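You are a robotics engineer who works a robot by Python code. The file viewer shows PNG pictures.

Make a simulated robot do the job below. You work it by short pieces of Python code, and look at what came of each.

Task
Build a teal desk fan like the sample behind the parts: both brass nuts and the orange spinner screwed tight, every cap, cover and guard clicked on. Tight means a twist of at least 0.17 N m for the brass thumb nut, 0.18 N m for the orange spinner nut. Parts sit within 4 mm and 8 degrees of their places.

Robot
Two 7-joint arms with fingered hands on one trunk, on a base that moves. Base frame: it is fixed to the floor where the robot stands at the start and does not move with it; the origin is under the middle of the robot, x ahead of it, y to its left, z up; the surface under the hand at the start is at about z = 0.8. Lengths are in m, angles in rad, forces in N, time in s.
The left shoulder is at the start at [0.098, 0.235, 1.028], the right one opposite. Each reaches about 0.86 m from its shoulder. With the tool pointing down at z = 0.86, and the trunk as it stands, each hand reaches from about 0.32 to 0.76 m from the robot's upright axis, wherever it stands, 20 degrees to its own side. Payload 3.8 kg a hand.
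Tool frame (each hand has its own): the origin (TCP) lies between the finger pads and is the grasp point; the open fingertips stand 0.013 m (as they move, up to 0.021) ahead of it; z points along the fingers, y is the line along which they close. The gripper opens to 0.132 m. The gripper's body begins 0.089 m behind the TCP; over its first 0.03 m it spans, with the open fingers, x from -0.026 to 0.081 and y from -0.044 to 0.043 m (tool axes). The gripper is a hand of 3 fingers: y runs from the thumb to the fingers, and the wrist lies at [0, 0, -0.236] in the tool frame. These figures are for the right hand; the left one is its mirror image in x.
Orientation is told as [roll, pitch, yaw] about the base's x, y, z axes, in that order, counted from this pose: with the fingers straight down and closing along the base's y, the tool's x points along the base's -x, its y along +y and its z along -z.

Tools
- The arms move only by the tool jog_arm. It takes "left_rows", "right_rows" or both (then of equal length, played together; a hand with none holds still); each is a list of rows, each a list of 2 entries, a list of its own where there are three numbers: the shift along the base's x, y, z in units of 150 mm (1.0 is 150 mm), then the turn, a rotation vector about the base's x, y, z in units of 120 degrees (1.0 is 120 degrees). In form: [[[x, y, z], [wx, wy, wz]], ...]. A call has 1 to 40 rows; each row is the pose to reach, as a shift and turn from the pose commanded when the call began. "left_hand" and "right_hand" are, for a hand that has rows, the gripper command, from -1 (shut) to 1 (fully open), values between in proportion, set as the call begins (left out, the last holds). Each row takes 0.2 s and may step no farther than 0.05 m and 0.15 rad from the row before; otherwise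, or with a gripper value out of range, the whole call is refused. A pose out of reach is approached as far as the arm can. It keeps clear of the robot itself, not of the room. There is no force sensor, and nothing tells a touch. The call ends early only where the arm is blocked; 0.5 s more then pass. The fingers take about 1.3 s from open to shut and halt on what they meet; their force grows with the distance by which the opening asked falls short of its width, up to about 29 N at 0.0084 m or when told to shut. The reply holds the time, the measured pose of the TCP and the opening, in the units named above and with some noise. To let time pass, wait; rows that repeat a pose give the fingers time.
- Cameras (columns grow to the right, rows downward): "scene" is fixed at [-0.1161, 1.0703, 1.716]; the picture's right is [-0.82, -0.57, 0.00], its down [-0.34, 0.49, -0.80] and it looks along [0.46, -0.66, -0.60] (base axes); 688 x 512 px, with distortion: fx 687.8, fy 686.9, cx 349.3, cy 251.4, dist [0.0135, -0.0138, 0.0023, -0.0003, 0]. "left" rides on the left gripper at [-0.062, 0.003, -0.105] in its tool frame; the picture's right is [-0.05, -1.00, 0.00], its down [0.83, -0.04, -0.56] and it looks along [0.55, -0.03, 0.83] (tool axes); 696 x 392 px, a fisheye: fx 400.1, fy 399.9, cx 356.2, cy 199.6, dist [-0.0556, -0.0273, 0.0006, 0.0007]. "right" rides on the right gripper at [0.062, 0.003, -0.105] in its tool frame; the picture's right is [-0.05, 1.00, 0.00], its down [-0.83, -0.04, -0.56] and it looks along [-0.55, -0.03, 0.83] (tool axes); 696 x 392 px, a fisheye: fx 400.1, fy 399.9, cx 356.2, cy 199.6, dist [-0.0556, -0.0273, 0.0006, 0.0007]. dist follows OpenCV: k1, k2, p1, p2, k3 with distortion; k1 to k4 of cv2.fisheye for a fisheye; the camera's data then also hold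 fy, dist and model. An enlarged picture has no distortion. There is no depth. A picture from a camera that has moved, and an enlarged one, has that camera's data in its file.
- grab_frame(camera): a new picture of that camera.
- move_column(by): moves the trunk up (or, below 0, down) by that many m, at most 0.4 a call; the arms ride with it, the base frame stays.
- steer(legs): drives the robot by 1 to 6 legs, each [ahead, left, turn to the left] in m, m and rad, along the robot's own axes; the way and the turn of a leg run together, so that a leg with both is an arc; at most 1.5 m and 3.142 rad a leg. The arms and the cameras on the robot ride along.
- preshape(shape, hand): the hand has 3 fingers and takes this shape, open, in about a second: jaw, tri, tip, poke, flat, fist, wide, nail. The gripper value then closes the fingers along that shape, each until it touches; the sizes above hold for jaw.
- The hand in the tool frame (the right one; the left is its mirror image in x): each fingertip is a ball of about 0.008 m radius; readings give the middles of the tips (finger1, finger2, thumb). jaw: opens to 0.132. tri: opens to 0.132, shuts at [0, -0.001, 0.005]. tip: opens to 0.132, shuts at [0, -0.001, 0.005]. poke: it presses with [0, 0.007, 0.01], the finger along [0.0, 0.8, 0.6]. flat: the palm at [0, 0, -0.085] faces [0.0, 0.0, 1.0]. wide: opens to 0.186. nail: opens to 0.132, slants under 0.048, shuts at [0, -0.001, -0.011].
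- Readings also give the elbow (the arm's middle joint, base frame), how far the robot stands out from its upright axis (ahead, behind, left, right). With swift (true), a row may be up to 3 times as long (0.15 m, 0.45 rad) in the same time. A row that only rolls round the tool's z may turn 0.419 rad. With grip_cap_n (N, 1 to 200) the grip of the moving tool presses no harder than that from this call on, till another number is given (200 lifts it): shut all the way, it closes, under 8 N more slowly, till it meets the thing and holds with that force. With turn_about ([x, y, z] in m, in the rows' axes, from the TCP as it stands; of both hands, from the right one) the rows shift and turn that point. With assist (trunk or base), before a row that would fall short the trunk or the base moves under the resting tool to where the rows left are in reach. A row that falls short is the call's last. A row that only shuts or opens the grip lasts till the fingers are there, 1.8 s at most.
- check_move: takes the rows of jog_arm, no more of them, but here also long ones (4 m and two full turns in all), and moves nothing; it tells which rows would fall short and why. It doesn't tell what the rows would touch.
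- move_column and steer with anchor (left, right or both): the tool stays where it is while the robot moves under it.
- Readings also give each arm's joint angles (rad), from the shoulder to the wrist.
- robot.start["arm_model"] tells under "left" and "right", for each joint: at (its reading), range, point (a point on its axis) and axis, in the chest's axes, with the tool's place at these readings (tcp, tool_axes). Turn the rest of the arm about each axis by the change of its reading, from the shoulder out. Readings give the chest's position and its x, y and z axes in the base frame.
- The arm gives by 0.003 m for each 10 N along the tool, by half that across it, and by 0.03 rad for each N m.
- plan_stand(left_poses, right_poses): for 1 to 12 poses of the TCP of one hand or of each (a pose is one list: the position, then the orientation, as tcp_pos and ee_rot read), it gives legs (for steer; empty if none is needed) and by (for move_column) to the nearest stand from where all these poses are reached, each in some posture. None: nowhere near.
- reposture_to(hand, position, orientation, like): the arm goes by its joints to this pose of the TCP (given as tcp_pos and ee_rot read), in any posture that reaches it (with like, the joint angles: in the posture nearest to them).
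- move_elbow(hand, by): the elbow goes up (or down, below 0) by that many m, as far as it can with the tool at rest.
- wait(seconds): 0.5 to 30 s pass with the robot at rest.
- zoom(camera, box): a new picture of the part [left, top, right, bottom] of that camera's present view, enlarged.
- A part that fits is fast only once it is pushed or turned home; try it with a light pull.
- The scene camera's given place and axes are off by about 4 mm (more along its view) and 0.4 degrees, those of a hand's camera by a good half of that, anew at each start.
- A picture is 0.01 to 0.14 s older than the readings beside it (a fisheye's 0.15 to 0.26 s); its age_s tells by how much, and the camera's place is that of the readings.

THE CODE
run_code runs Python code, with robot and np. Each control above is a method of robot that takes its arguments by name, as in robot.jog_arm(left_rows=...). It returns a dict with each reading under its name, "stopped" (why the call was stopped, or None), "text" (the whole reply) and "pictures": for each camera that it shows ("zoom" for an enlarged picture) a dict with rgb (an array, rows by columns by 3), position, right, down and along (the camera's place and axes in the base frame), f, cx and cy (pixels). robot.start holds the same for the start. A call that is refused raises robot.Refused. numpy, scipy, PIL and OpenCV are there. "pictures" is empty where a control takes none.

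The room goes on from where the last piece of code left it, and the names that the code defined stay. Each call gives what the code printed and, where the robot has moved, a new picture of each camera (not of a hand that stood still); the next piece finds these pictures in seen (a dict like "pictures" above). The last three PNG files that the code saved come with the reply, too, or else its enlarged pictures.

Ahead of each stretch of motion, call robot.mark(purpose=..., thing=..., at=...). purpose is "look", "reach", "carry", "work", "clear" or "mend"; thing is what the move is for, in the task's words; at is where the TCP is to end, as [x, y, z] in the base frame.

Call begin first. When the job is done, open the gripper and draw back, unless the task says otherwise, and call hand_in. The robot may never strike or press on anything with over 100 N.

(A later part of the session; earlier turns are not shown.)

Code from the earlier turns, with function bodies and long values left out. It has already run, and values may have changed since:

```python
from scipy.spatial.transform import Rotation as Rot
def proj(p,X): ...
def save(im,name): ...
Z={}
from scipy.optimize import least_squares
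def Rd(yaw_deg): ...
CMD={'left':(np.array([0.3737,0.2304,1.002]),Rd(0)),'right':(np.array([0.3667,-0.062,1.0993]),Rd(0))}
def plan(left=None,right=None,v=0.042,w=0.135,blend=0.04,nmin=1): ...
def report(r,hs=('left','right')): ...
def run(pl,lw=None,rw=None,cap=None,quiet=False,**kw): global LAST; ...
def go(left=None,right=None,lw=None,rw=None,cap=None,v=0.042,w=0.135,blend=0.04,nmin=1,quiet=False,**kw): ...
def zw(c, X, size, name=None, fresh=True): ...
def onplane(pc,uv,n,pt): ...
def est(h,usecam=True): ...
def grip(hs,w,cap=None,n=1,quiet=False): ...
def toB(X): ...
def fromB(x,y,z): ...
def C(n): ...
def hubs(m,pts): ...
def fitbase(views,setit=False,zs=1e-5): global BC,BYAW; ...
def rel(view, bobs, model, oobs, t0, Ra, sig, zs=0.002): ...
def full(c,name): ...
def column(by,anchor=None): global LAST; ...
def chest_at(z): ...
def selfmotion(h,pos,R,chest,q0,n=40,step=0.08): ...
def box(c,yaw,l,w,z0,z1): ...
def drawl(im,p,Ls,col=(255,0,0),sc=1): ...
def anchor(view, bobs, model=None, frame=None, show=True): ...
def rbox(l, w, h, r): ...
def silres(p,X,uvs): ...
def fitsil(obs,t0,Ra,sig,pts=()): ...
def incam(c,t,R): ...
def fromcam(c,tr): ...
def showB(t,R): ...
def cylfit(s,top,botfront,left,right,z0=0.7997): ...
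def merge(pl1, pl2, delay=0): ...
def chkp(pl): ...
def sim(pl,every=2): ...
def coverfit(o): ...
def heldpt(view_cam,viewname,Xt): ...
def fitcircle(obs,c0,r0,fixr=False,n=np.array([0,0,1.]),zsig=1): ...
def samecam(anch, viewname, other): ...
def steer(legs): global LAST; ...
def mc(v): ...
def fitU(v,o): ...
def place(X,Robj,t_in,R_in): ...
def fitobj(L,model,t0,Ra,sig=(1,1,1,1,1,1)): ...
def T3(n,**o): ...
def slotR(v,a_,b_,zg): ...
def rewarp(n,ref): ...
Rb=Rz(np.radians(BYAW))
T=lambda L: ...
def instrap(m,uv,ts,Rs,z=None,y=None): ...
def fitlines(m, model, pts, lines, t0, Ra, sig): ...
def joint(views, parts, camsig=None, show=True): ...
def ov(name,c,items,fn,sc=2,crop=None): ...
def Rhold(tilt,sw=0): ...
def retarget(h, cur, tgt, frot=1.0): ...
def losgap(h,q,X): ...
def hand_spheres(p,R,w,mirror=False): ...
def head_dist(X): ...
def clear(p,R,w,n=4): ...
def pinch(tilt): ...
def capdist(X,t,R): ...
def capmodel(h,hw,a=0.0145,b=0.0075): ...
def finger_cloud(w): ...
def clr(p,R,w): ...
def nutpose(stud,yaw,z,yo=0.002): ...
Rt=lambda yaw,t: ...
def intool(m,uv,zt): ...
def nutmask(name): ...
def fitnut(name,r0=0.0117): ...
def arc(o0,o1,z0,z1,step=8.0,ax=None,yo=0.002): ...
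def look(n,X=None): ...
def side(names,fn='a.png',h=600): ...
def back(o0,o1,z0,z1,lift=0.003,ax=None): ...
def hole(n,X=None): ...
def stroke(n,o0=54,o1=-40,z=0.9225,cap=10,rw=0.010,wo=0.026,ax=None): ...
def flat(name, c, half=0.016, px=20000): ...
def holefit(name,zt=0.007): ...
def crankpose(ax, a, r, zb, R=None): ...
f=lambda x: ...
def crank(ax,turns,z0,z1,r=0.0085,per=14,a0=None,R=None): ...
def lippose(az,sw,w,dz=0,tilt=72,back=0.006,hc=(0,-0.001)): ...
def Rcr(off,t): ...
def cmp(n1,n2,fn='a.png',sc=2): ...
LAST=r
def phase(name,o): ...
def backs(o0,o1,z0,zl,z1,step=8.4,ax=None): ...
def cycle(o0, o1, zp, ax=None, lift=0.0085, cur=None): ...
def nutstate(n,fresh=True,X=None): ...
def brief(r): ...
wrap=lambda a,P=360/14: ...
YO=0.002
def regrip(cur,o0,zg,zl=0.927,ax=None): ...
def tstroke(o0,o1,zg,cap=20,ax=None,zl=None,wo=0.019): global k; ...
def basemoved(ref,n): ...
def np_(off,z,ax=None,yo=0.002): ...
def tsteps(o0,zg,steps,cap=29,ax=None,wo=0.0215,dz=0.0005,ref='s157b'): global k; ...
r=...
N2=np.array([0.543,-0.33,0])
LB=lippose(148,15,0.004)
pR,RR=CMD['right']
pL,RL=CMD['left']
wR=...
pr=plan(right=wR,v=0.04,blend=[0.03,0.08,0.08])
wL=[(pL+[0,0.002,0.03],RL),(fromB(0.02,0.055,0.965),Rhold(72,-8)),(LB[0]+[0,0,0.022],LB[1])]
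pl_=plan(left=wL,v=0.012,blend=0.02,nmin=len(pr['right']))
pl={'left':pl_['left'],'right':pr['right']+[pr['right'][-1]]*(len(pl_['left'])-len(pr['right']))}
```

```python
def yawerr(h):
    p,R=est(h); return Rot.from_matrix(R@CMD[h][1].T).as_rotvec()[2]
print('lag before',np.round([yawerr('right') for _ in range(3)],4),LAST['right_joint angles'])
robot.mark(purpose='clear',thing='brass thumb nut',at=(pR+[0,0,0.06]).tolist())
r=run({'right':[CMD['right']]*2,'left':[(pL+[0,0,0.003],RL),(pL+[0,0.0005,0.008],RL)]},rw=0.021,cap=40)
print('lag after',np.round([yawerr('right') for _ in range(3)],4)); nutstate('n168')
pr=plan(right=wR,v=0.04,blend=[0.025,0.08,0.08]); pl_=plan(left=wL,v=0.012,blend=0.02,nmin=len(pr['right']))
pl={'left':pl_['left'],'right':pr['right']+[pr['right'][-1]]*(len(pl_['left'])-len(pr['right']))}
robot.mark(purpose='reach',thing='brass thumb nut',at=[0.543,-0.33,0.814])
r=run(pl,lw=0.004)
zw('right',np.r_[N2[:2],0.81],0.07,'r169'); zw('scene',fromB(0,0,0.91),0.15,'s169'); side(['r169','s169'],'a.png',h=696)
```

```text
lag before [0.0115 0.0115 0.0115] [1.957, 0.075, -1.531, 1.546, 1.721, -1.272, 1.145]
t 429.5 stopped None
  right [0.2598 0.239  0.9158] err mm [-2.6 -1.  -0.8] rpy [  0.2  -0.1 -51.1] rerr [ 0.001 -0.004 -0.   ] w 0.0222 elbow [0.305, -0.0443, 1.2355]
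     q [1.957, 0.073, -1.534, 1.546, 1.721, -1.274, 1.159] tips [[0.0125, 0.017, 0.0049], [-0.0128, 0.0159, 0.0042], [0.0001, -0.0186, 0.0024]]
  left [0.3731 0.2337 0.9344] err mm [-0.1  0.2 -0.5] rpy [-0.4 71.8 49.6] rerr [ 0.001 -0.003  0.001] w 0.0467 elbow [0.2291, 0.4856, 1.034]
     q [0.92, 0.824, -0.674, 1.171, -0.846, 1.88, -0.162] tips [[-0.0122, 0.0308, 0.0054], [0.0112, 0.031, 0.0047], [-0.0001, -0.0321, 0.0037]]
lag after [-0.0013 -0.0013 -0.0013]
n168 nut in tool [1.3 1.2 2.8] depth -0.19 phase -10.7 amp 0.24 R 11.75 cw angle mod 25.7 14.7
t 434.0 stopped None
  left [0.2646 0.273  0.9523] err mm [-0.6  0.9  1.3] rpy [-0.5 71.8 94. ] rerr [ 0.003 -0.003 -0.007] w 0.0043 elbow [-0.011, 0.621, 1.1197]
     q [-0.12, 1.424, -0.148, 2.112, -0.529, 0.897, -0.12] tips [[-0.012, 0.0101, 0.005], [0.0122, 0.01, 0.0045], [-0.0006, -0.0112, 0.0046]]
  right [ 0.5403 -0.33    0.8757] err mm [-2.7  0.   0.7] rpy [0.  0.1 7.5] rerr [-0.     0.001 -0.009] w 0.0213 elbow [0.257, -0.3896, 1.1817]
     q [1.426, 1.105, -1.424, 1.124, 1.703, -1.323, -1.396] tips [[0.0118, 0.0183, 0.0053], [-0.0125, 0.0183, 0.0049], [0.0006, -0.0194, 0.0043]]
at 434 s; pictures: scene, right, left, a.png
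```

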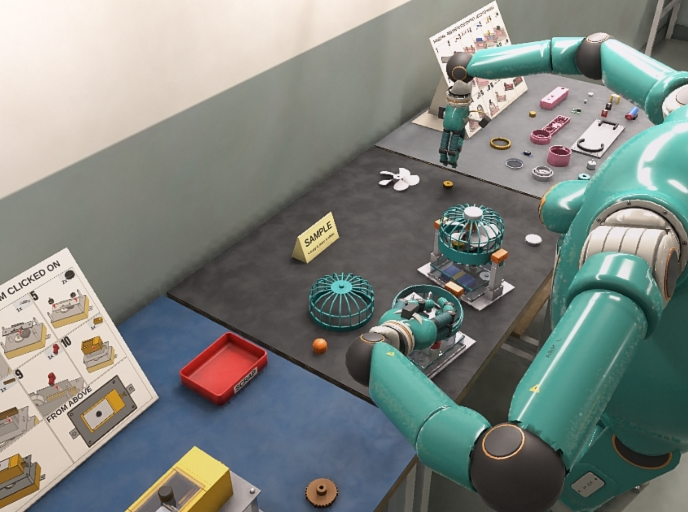

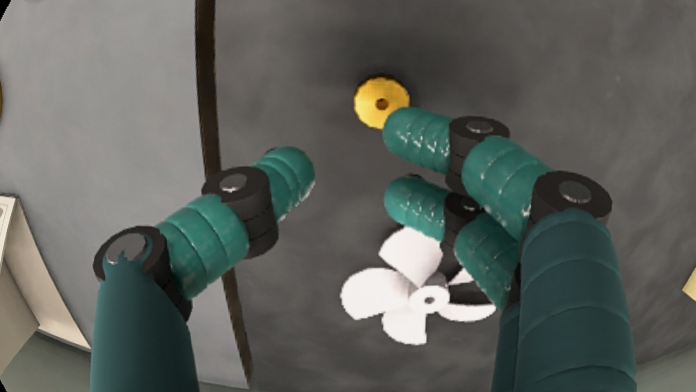

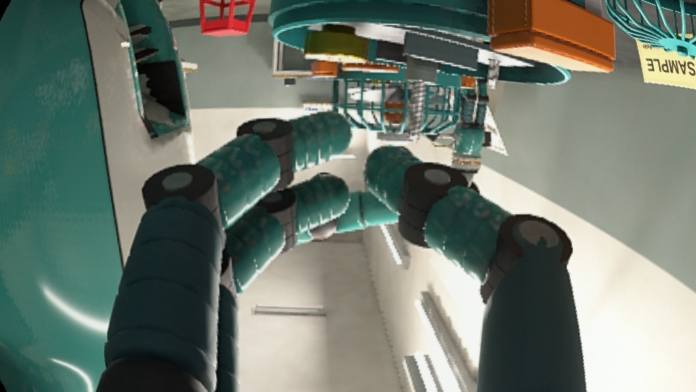

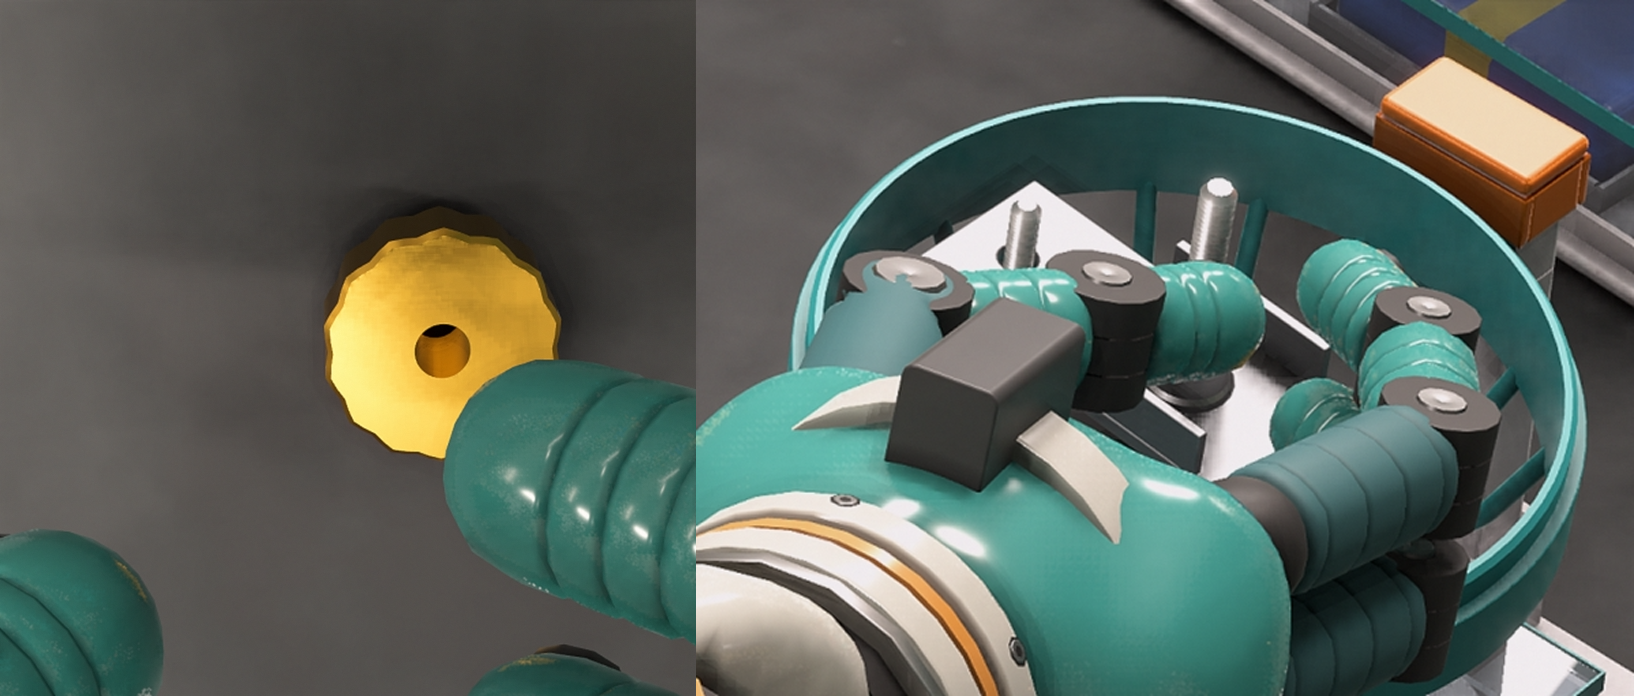

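```python
zw('right',[0.66,-0.275,0.81],0.14,'r169_bl'); zw('left',fromB(0,0,0.915),0.11,'l169')
m=mc('r169'); p,R=est('right'); upT=R.T@[0,0,1]
x=onplane(m,(442,351),upT,R.T@(np.r_[p[:2],0.8124]-p)); print('nut in tool',x,'world',p+R@x)
pts=[(441,236),(494,247),(535,281),(556,327),(330,331),(331,384),(353,427),(393,451),(349,283),(390,249)]
f=lambda c:[np.linalg.norm(onplane(m,uv,upT,c)-c)-0.0120 for uv in pts]
s=least_squares(f,x,x_scale=1e-3); print(s.x,np.round(s.fun*1000,2),p+R@s.x)
N2w=p+R@x; ERR=p-CMD['right'][0]; print(ERR)
side(['r169_bl','l169'],'a.png',h=696)
```

```text
nut in tool [-0.      0.0134  0.0629] world [ 0.5392 -0.3179  0.8124]
[-0.0014  0.0134  0.066 ] [ 0.06 -0.01 -0.1   0.03 -0.23 -0.07  0.23 -0.07  0.07  0.09] [ 0.5405 -0.3176  0.8093]
[-0.002  -0.0012  0.0003]
at 434 s; pictures: a.png
```

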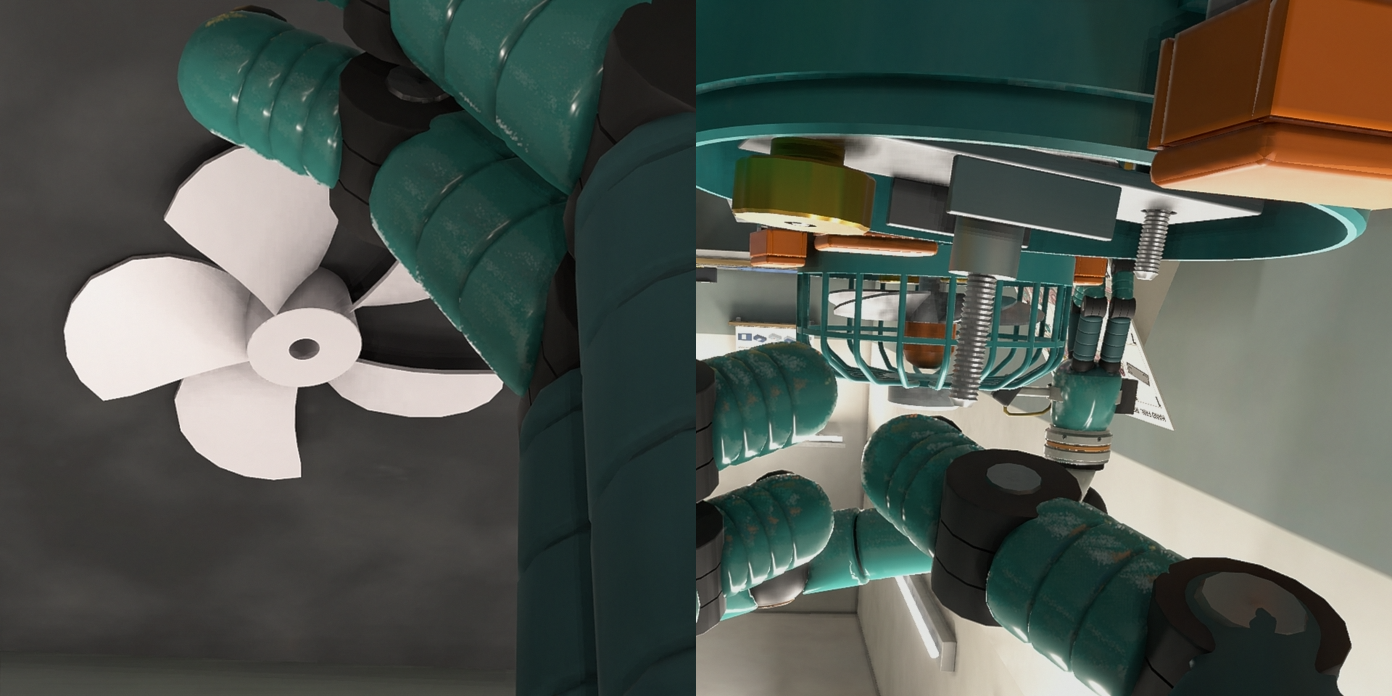

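```python
Rn=Rd(8); tgt=np.r_[(N2w-Rn@[0,0.0012,0])[:2],0.8143]-[-0.002,-0.0007,0.0003]
r=go(right=[(tgt+[0,0,0.025],Rn),(tgt,Rn)],rw=0.028,v=0.02,blend=0.012)
s=nutstate('n170',X=N2w); save(Z['n170']['rgb'],'a.png')
```

```text
t 435.5 stopped None
  right [ 0.5395 -0.3202  0.8142] err mm [-1.9 -1.8  0.2] rpy [-0.1  0.   7.7] rerr [-0.001 -0.    -0.005] w 0.0287 elbow [0.2637, -0.3799, 1.1491]
     q [1.335, 1.026, -1.424, 1.077, 1.658, -1.23, -1.389] tips [[0.0118, 0.0223, 0.0057], [-0.012, 0.0217, 0.0054], [0.0004, -0.023, 0.0041]]
n170 nofit ValueError('min() iterable argument is empty')
at 436 s; pictures: scene, right, a.png
```

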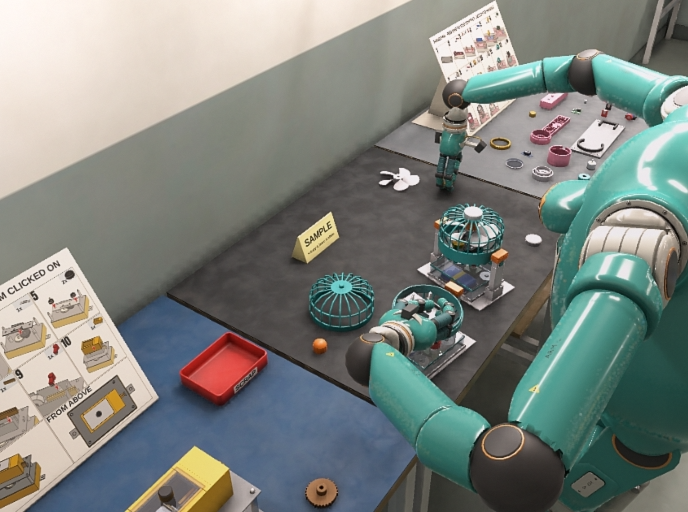

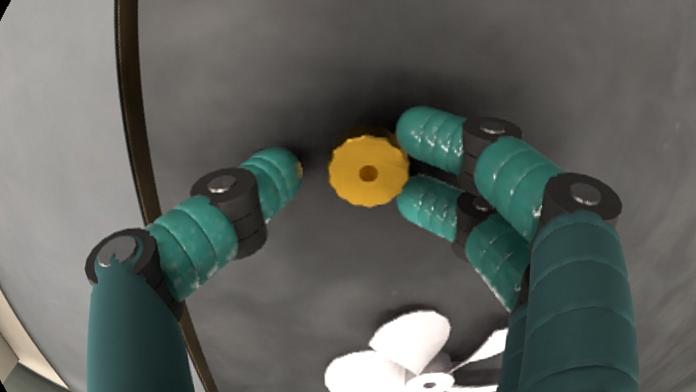

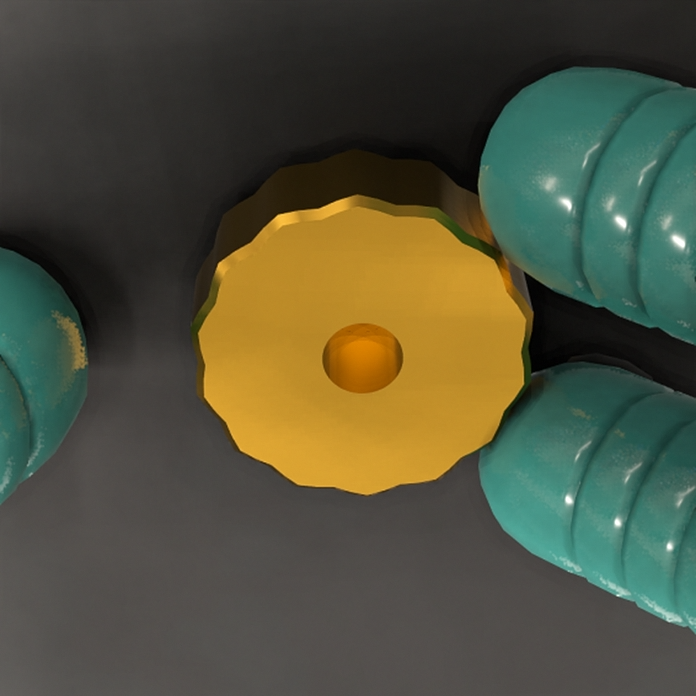

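```python
m=mc('n170'); x=onplane(m,(363,358),np.array([0,0,1.]),[0,0,0.002]); print(x)
t2=CMD['right'][0]+Rn@[x[0],x[1]-0.0015,0]+[0,0,-0.0002]
r=run({'right':[(t2,Rn)]},quiet=True); brief(r)
r=grip(['right'],0.0,cap=7)
zw('right',N2w,0.05,'n171')
robot.mark(purpose='carry',thing='brass thumb nut',at=fromB(0.036,0,0.924).tolist())
r=run({'right':[(t2+[0,0,z],Rn) for z in(0.004,0.012,0.022,0.032)]})
zw('right',N2w+[0,0,0.032],0.05,'n172'); side(['n171','n172'],'a.png',h=696)
```

```text
[0.001 0.006 0.002]
t 436.1 None errR [-2.7 -0.3  1.2] errL [-1.3  1.3  1.7] w 0.0287 0.0043
t 437.2 stopped None
  right [ 0.5371 -0.3148  0.815 ] err mm [-2.7 -0.7  1.2] rpy [-0.1 -0.1  7.7] rerr [-0.001 -0.001 -0.005] w 0.0182 elbow [0.2645, -0.3805, 1.1503]
     q [1.337, 1.028, -1.424, 1.096, 1.653, -1.229, -1.372] tips [[0.0121, 0.0144, 0.0049], [-0.0125, 0.0167, 0.0049], [-0.0005, -0.0181, 0.0044]]
t 438.5 stopped None
  right [ 0.5369 -0.316   0.8467] err mm [-2.9 -1.9  0.9] rpy [-0.1 -0.1  7.7] rerr [-0.001 -0.001 -0.005] w 0.0181 elbow [0.2606, -0.384, 1.1681]
     q [1.386, 1.07, -1.436, 1.145, 1.677, -1.267, -1.356] tips [[0.0121, 0.0144, 0.0049], [-0.0125, 0.0167, 0.0049], [-0.0005, -0.0181, 0.0044]]
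at 439 s; pictures: scene, right, a.png
```

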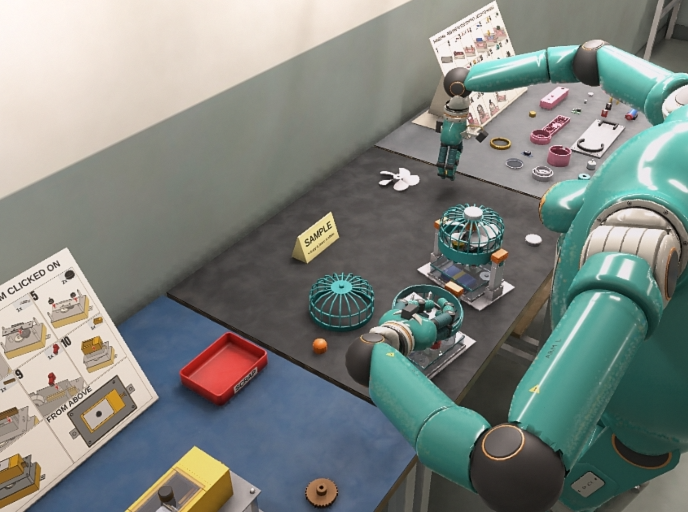

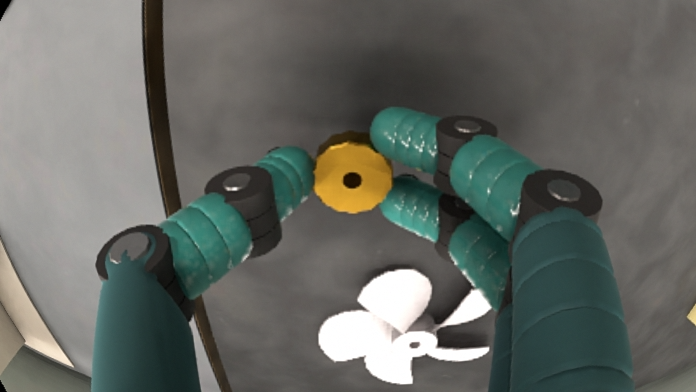

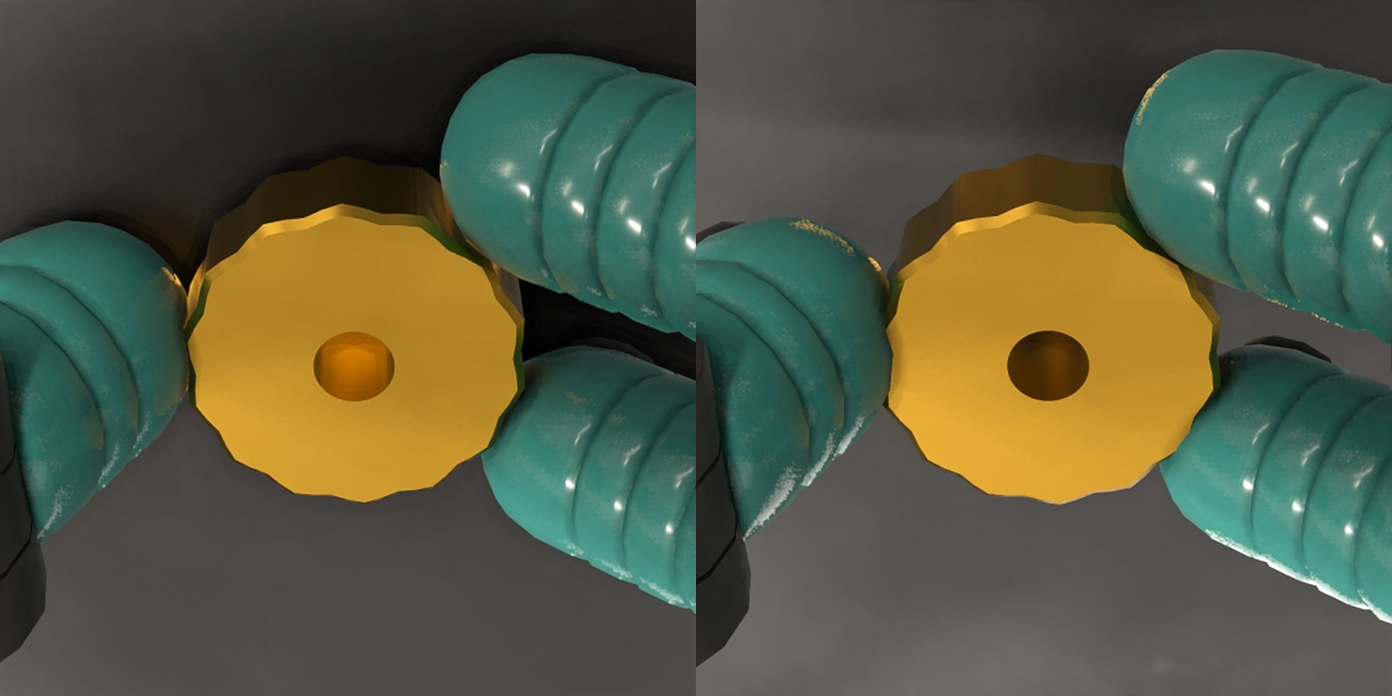

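```python
m=mc('n172'); NB=onplane(m,(352,366),np.array([0,0,1.]),[0,0,0.002]); print('nut in tool',NB)
def cloud(p,R,w):
    F=finger_cloud(w); P=[p+R@c for n,c,r in F]; rr=[r for n,c,r in F]
    for y in(-0.04,0.04):
        for x in(-0.012,0.012):
            for z in(-0.06,-0.075,-0.09): P.append(p+R@[x,y,z]); rr.append(0.012)
    for z in(-0.105,-0.125):
        for y in(-0.015,0.015):
            for x in(-0.065,-0.02,0,0.02,0.065): P.append(p+R@[x,y if abs(x)<0.03 else 0,z]); rr.append(0.03 if abs(x)<0.03 else 0.02)
    return np.array(P),np.array(rr)
def handgap(a,wa,b,wb):
    A,ra=cloud(*a,wa); B,rb=cloud(*b,wb); return round(1000*(np.linalg.norm(A[:,None]-B[None],axis=2)-ra[:,None]-rb[None]).min(),1)
SB=fromB(0.0362,0.0,0); RB_=Rd(-10.1+30)
hov=np.r_[(SB-RB_@NB)[:2],0.937]-[-0.002,-0.0005,0]
wR=[(CMD['right'][0]+[-0.01,0.02,0.10],Rd(9)),(np.array([0.46,-0.13,1.045]),Rd(12)),(np.array([0.37,0.11,1.045]),Rd(18)),(hov+[0.002,-0.004,0.04],RB_),(hov,RB_)]
pl=plan(right=wR,v=0.04,blend=[0.06,0.08,0.06,0.02]); sim(pl,3); chkp(pl)
print([handgap(x,0.018,CMD['left'],0.004) for x in pl['right'][-6:]])
print([(o,handgap(nutpose(SB,-10.1+o,0.924),0.018,LB,0.004),clr(*nutpose(SB,-10.1+o,0.924),0.015)[0].item()) for o in(42,40,30,20,0,-20,-40,-58,-62)])
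```

```text
nut in tool [-0.0011  0.0011  0.002 ]
0  r [ 0.539 -0.312  0.855] el [ 0.26 -0.39  1.17] e0 gap 0.48
3  r [ 0.522 -0.276  0.95 ] el [ 0.25 -0.4   1.22] e0 gap 0.48
6  r [ 0.484 -0.187  1.011] el [ 0.26 -0.38  1.25] e0 gap 0.48
9  r [ 0.443 -0.086  1.043] el [ 0.28 -0.34  1.27] e0 gap 0.41
12  r [0.403 0.022 1.045] el [ 0.31 -0.26  1.28] e0 gap 0.30
15  r [0.365 0.128 1.031] el [ 0.33 -0.17  1.27] e0 gap 0.19
18  r [0.335 0.221 0.974] el [ 0.32 -0.08  1.24] e0 gap 0.09
20  r [0.332 0.229 0.937] el [ 0.32 -0.07  1.22] e0 gap 0.08
{'right': [1.89, 0.13, -1.45, 1.38, 1.7, -1.4, -0.3]}
21 rows: every row is in reach
right fingertips at the last pose, as now bent (base frame): [[0.314, 0.238, 0.932], [0.336, 0.248, 0.932], [0.336, 0.211, 0.933]]
[np.float64(142.8), np.float64(106.5), np.float64(70.5), np.float64(34.9), np.float64(15.6), np.float64(13.7)]
[(42, np.float64(14.0), 2.2), (40, np.float64(13.8), 2.3), (30, np.float64(14.5), 3.4), (20, np.float64(16.8), 1.9), (0, np.float64(23.4), 1.7), (-20, np.float64(35.3), 1.2), (-40, np.float64(39.4), 1.4), (-58, np.float64(36.3), 1.3), (-62, np.float64(34.0), 1.2)]
at 439 s; pictures: scene
```

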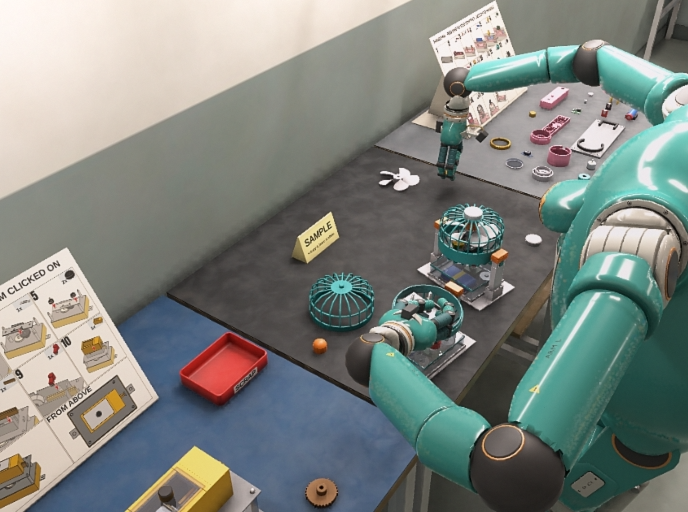

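```python
r=run(pl); report(r,['left'])
zw('right',fromB(0.036,0,0.92),0.06,'r173'); zw('left',fromB(0.036,0,0.92),0.06,'l173'); zw('scene',fromB(0.036,0,0.92),0.07,'s173')
side(['r173','l173'],'a.png',h=696); save(Z['s173']['rgb'],'b.png')
```

```text
t 443.2 stopped None
  right [0.3309 0.2292 0.9362] err mm [-1.3  0.6 -0.8] rpy [ 0.1  0.1 19.5] rerr [ 0.     0.002 -0.006] w 0.0174 elbow [0.3142, -0.0653, 1.2183]
     q [1.881, 0.129, -1.443, 1.382, 1.695, -1.4, -0.293] tips [[0.0118, 0.0139, 0.0051], [-0.0125, 0.0167, 0.0049], [-0.0005, -0.0181, 0.0044]]
t 443.2 stopped None
  left [0.2639 0.2735 0.9528] err mm [-1.3  1.4  1.8] rpy [-0.4 71.8 94.2] rerr [ 0.003 -0.002 -0.006] w 0.0043 elbow [-0.0076, 0.6223, 1.1178]
     q [-0.115, 1.421, -0.157, 2.108, -0.532, 0.901, -0.12] tips [[-0.012, 0.0101, 0.005], [0.0122, 0.01, 0.0045], [-0.0006, -0.0112, 0.0046]]
at 443 s; pictures: scene, right, a.png, b.png
```

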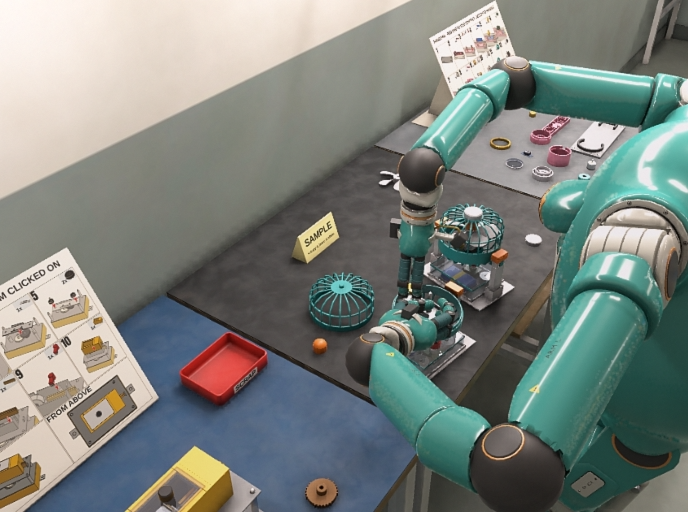

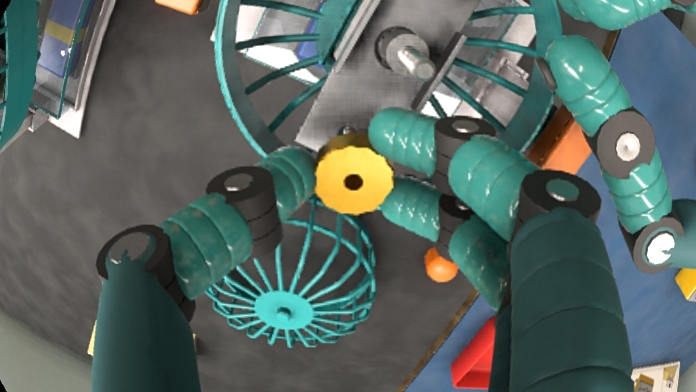

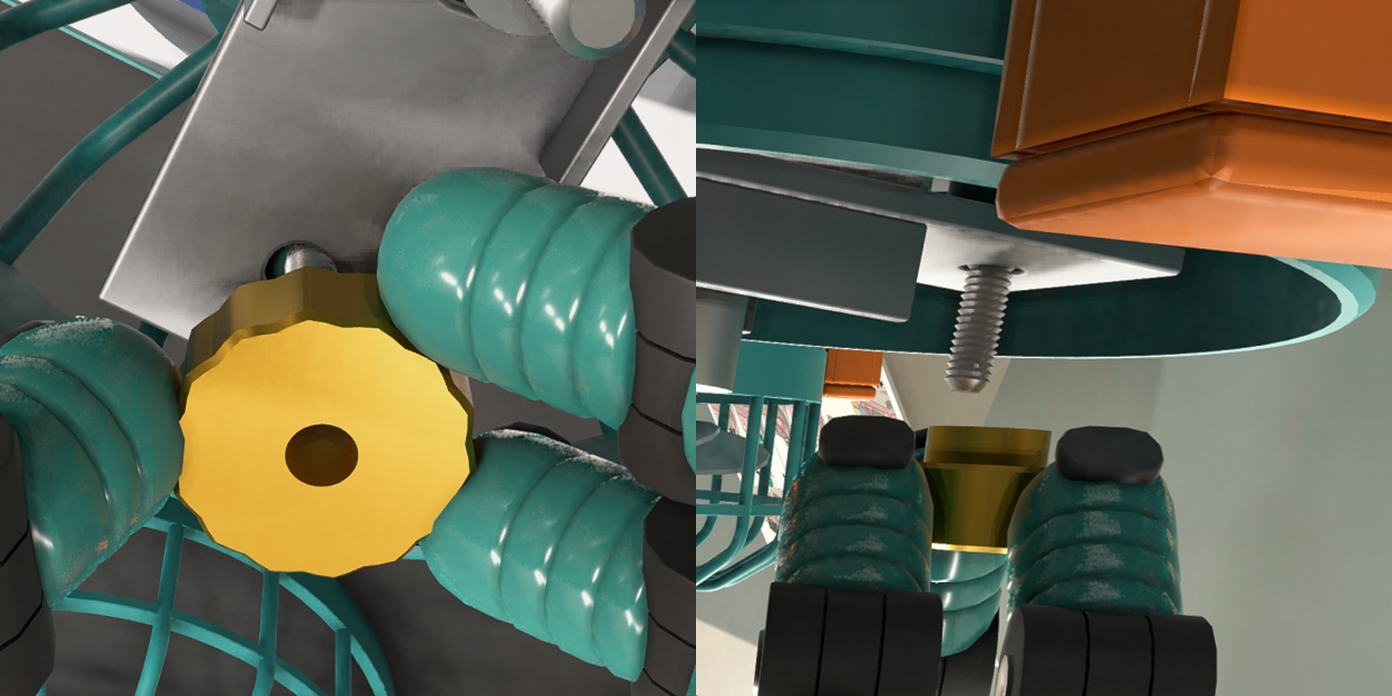

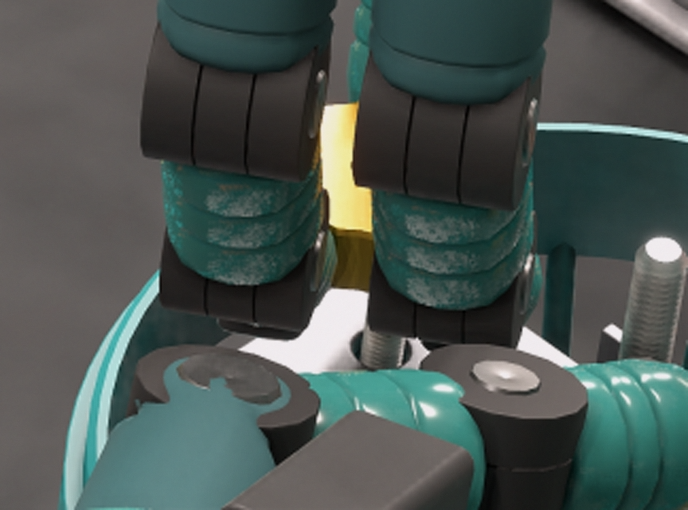

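```python
L=Z['l173']; m=mc('r173'); p,R=est('right')
NB=onplane(m,(321,455),np.array([0,0,1.]),[0,0,0.002]); print('nut in tool',NB)
nb=p+R@(NB+[0,0,0.0127]); print('boss bottom world',nb,toB(nb))
v=nb-L['position']; v[2]=0; v/=np.linalg.norm(v); side_=np.cross(v,[0,0,1]); print('view',v,'side',side_)
P={k_:onplane(L,uv,v,nb) for k_,uv in dict(boss=(293,427),bossL=(232,427),bossR=(354,430),tip=(270,389),base=(294,268),headL=(236,546),headR=(311,550)).items()}
for k_,q in P.items(): print(k_,round((q-P['boss'])@side_*1000,2),round((q-P['boss'])[2]*1000,2))
d=P['tip']-P['base']; lean=np.degrees(np.arctan2(d@side_,d[2])); print('lean seen',lean,'about by',lean/abs(side_@Rb[:,0]), 'boss seen at',P['boss']-nb)
zb=nb[2]+(P['base']-P['boss'])[2]
sb=p+R@onplane(m,(311,268),R.T@[0,0,1],R.T@(np.r_[p[:2],zb]-p)); print('stud base',toB(sb),'rel nut',Rb.T@(sb-nb)*1000,'side',(sb-nb)@side_*1000)
```

```text
nut in tool [-0.0017  0.0014  0.002 ]
boss bottom world [0.3319 0.2303 0.9215] [0.0371 0.001  0.9215]
view [ 0.4476 -0.8942  0.    ] side [-0.8942 -0.4476  0.    ]
boss 0.0 0.0
bossL 6.22 0.28
bossR -6.1 0.03
tip 2.87 -3.82
base 2.19 -16.06
headL 4.1 12.93
headR -3.67 12.79
lean seen 3.1847030406690644 about by 3.9718267407728667 boss seen at [-0.0012 -0.0006  0.0013]
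stud base [ 0.0348 -0.0013  0.9055] rel nut [ -2.3175  -2.3345 -16.0622] side 3.2532570523376023
at 443 s; pictures: none, as the robot has not moved
```

```python
t=CMD['right'][0]+[-0.0027,-0.0013,-0.002]
r=run({'right':[(t,RB_)]})
zw('right',fromB(0.034,0,0.92),0.06,'r174'); zw('left',fromB(0.034,0,0.92),0.06,'l174'); side(['r174','l174'],'a.png',h=696)
```

```text
t 443.6 stopped None
  right [0.3279 0.228  0.9326] err mm [-1.6  0.7 -2.4] rpy [ 0.2  0.1 19.5] rerr [ 0.002  0.003 -0.006] w 0.0174 elbow [0.3157, -0.0703, 1.2191]
     q [1.876, 0.134, -1.445, 1.401, 1.689, -1.396, -0.281] tips [[0.0118, 0.0139, 0.0051], [-0.0125, 0.0167, 0.0049], [-0.0005, -0.0181, 0.0044]]
at 444 s; pictures: scene, a.png
```

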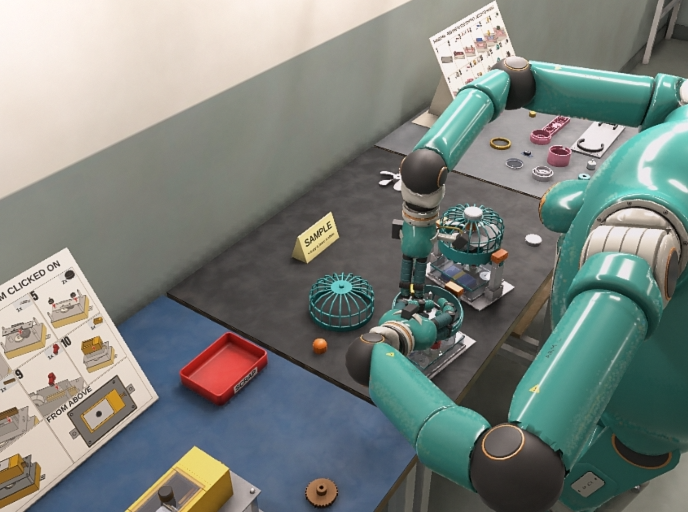

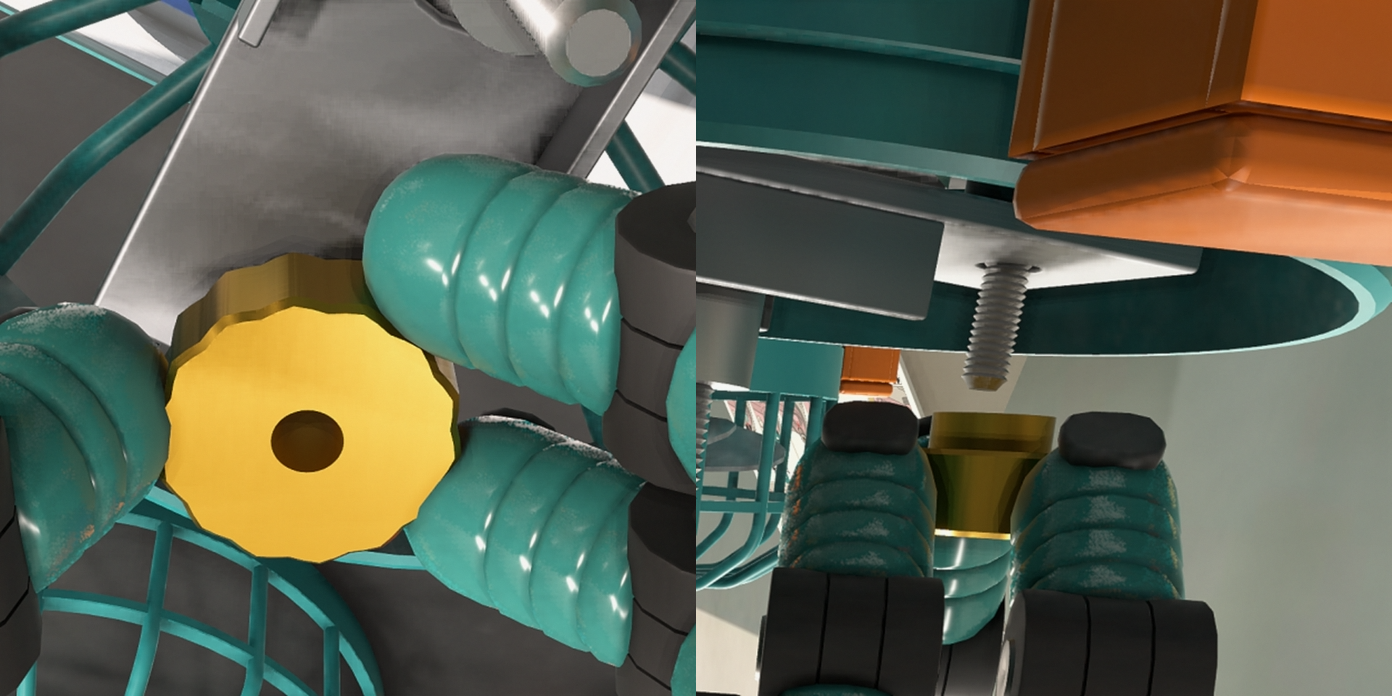

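```python
r=robot.wait(seconds=0.5); LAST=r; report(r,['right'])
zw('right',fromB(0.034,0,0.92),0.06,'r174'); zw('left',fromB(0.034,0,0.92),0.06,'l174'); side(['r174','l174'],'a.png',h=696)
```

```text
t 444.1 stopped None
  right [0.3282 0.2278 0.9328] err mm [-1.3  0.5 -2.2] rpy [ 0.2  0.1 19.5] rerr [ 0.002  0.003 -0.006] w 0.0174 elbow [0.3164, -0.068, 1.2185]
     q [1.876, 0.134, -1.445, 1.401, 1.689, -1.396, -0.281] tips [[0.0118, 0.0139, 0.0051], [-0.0125, 0.0167, 0.0049], [-0.0005, -0.0181, 0.0044]]
at 444 s; pictures: scene, a.png
```

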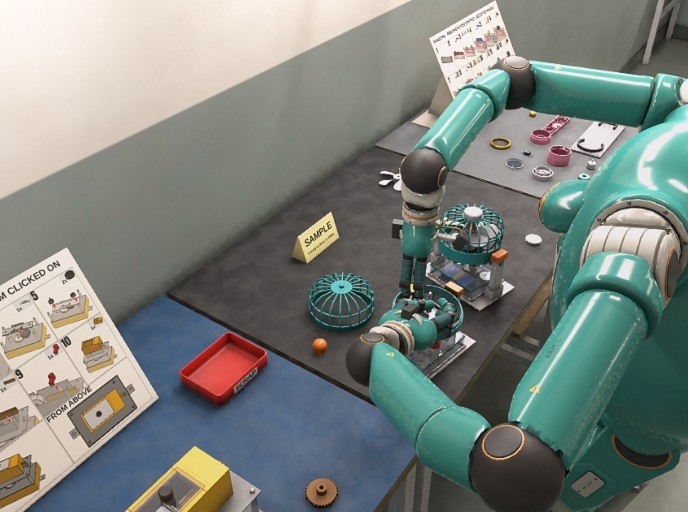

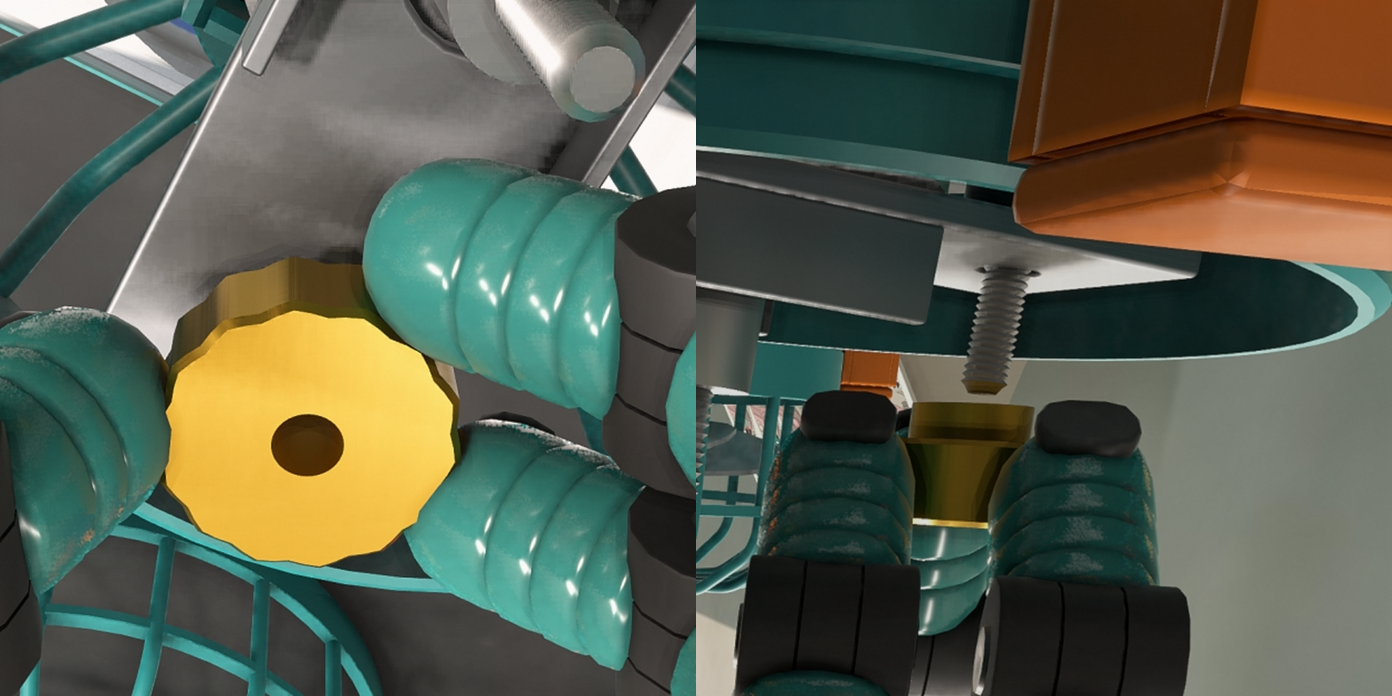

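```python
t=CMD['right'][0]+[0.0012,0.0005,0]
r=run({'right':[(t,RB_),(t+[0.0001,0,-0.002],RB_),(t+[0.0004,0,-0.0045],RB_),(t+[0.0005,0,-0.0055],RB_),(t+[0.0005,0,-0.0055],RB_)]})
zw('right',fromB(0.034,0,0.92),0.06,'r175'); zw('left',fromB(0.034,0,0.92),0.06,'l175'); side(['r175','l175'],'a.png',h=696)
```

```text
t 445.3 stopped None
  right [0.3299 0.2265 0.9289] err mm [-1.3 -1.3 -0.6] rpy [ 0.1  0.1 19.5] rerr [ 0.     0.002 -0.006] w 0.0174 elbow [0.3191, -0.0671, 1.2187]
     q [1.88, 0.127, -1.468, 1.386, 1.7, -1.375, -0.293] tips [[0.0118, 0.0139, 0.0051], [-0.0125, 0.0167, 0.0049], [-0.0005, -0.0181, 0.0044]]
at 445 s; pictures: scene, right, a.png
```

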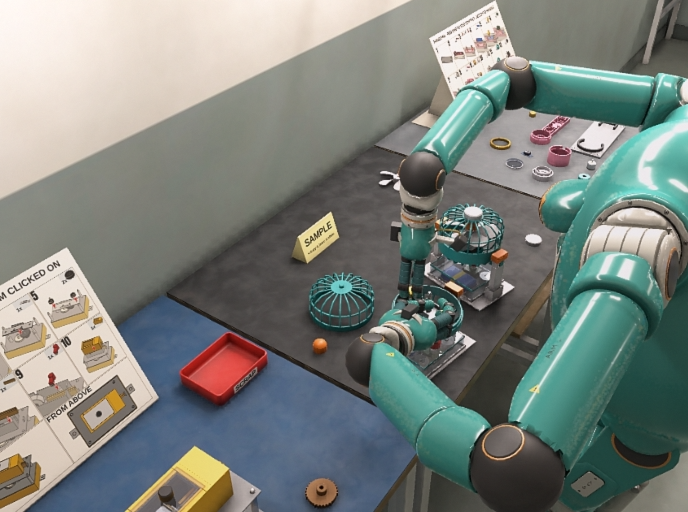

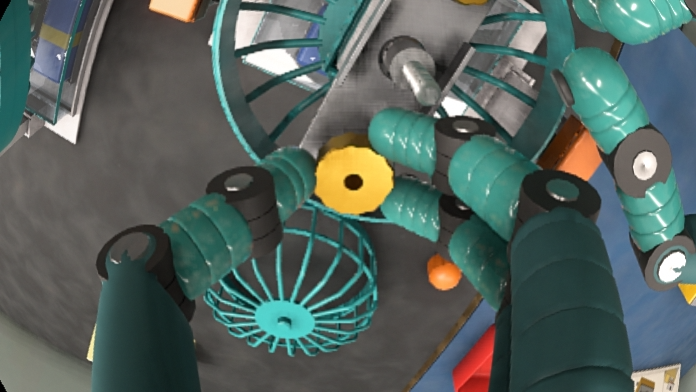

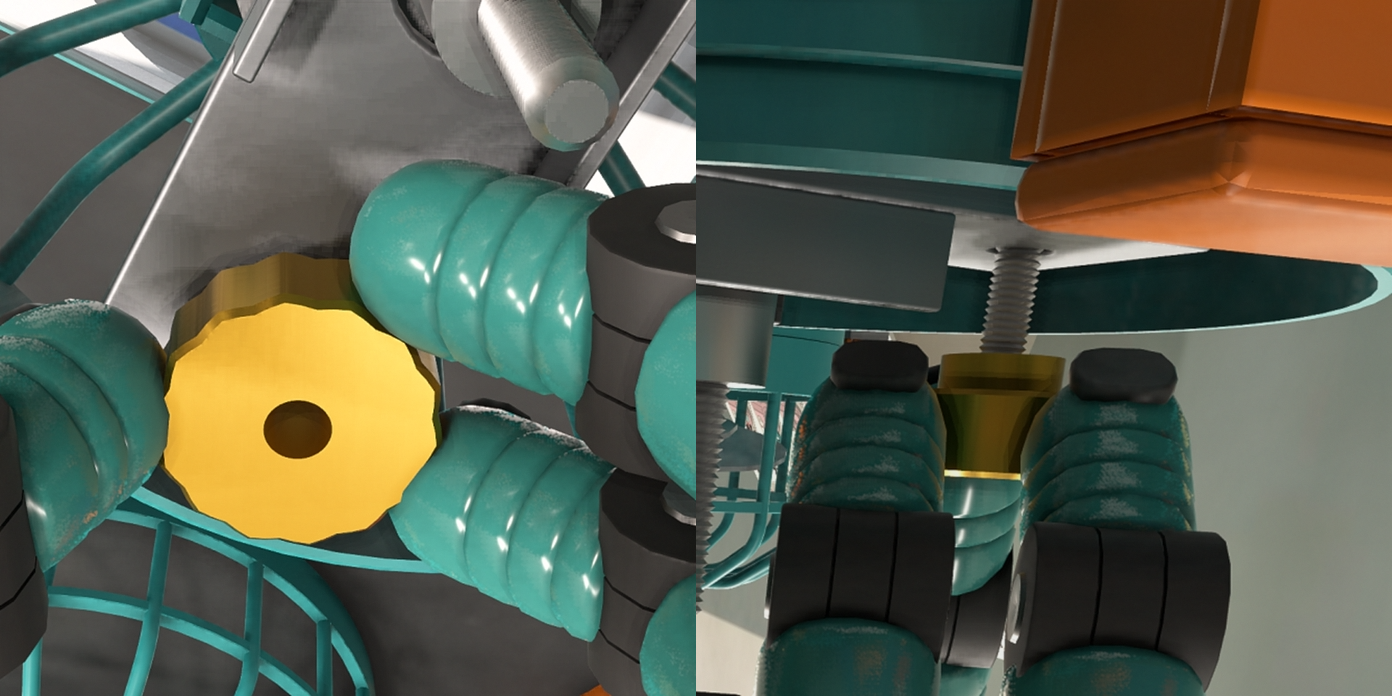

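```python
t=CMD['right'][0]
r=run({'right':[(t+[0.0003,0.0002,-0.002],RB_),(t+[0.0006,0.0004,-0.0045],RB_),(t+[0.0008,0.0005,-0.006],RB_),(t+[0.0008,0.0005,-0.006],RB_)]})
zw('right',fromB(0.035,0,0.918),0.06,'r176'); zw('left',fromB(0.034,0,0.92),0.06,'l176'); side(['r176','l176'],'a.png',h=696)
```

```text
t 446.2 stopped None
  right [0.3294 0.2267 0.9221] err mm [-2.6 -1.6 -1.4] rpy [ 0.1  0.1 19.5] rerr [ 0.     0.002 -0.006] w 0.017 elbow [0.3146, -0.0645, 1.2158]
     q [1.869, 0.12, -1.475, 1.382, 1.691, -1.368, -0.291] tips [[0.0118, 0.0139, 0.0051], [-0.0125, 0.0167, 0.0049], [-0.0005, -0.0181, 0.0044]]
at 447 s; pictures: scene, right, a.png
```

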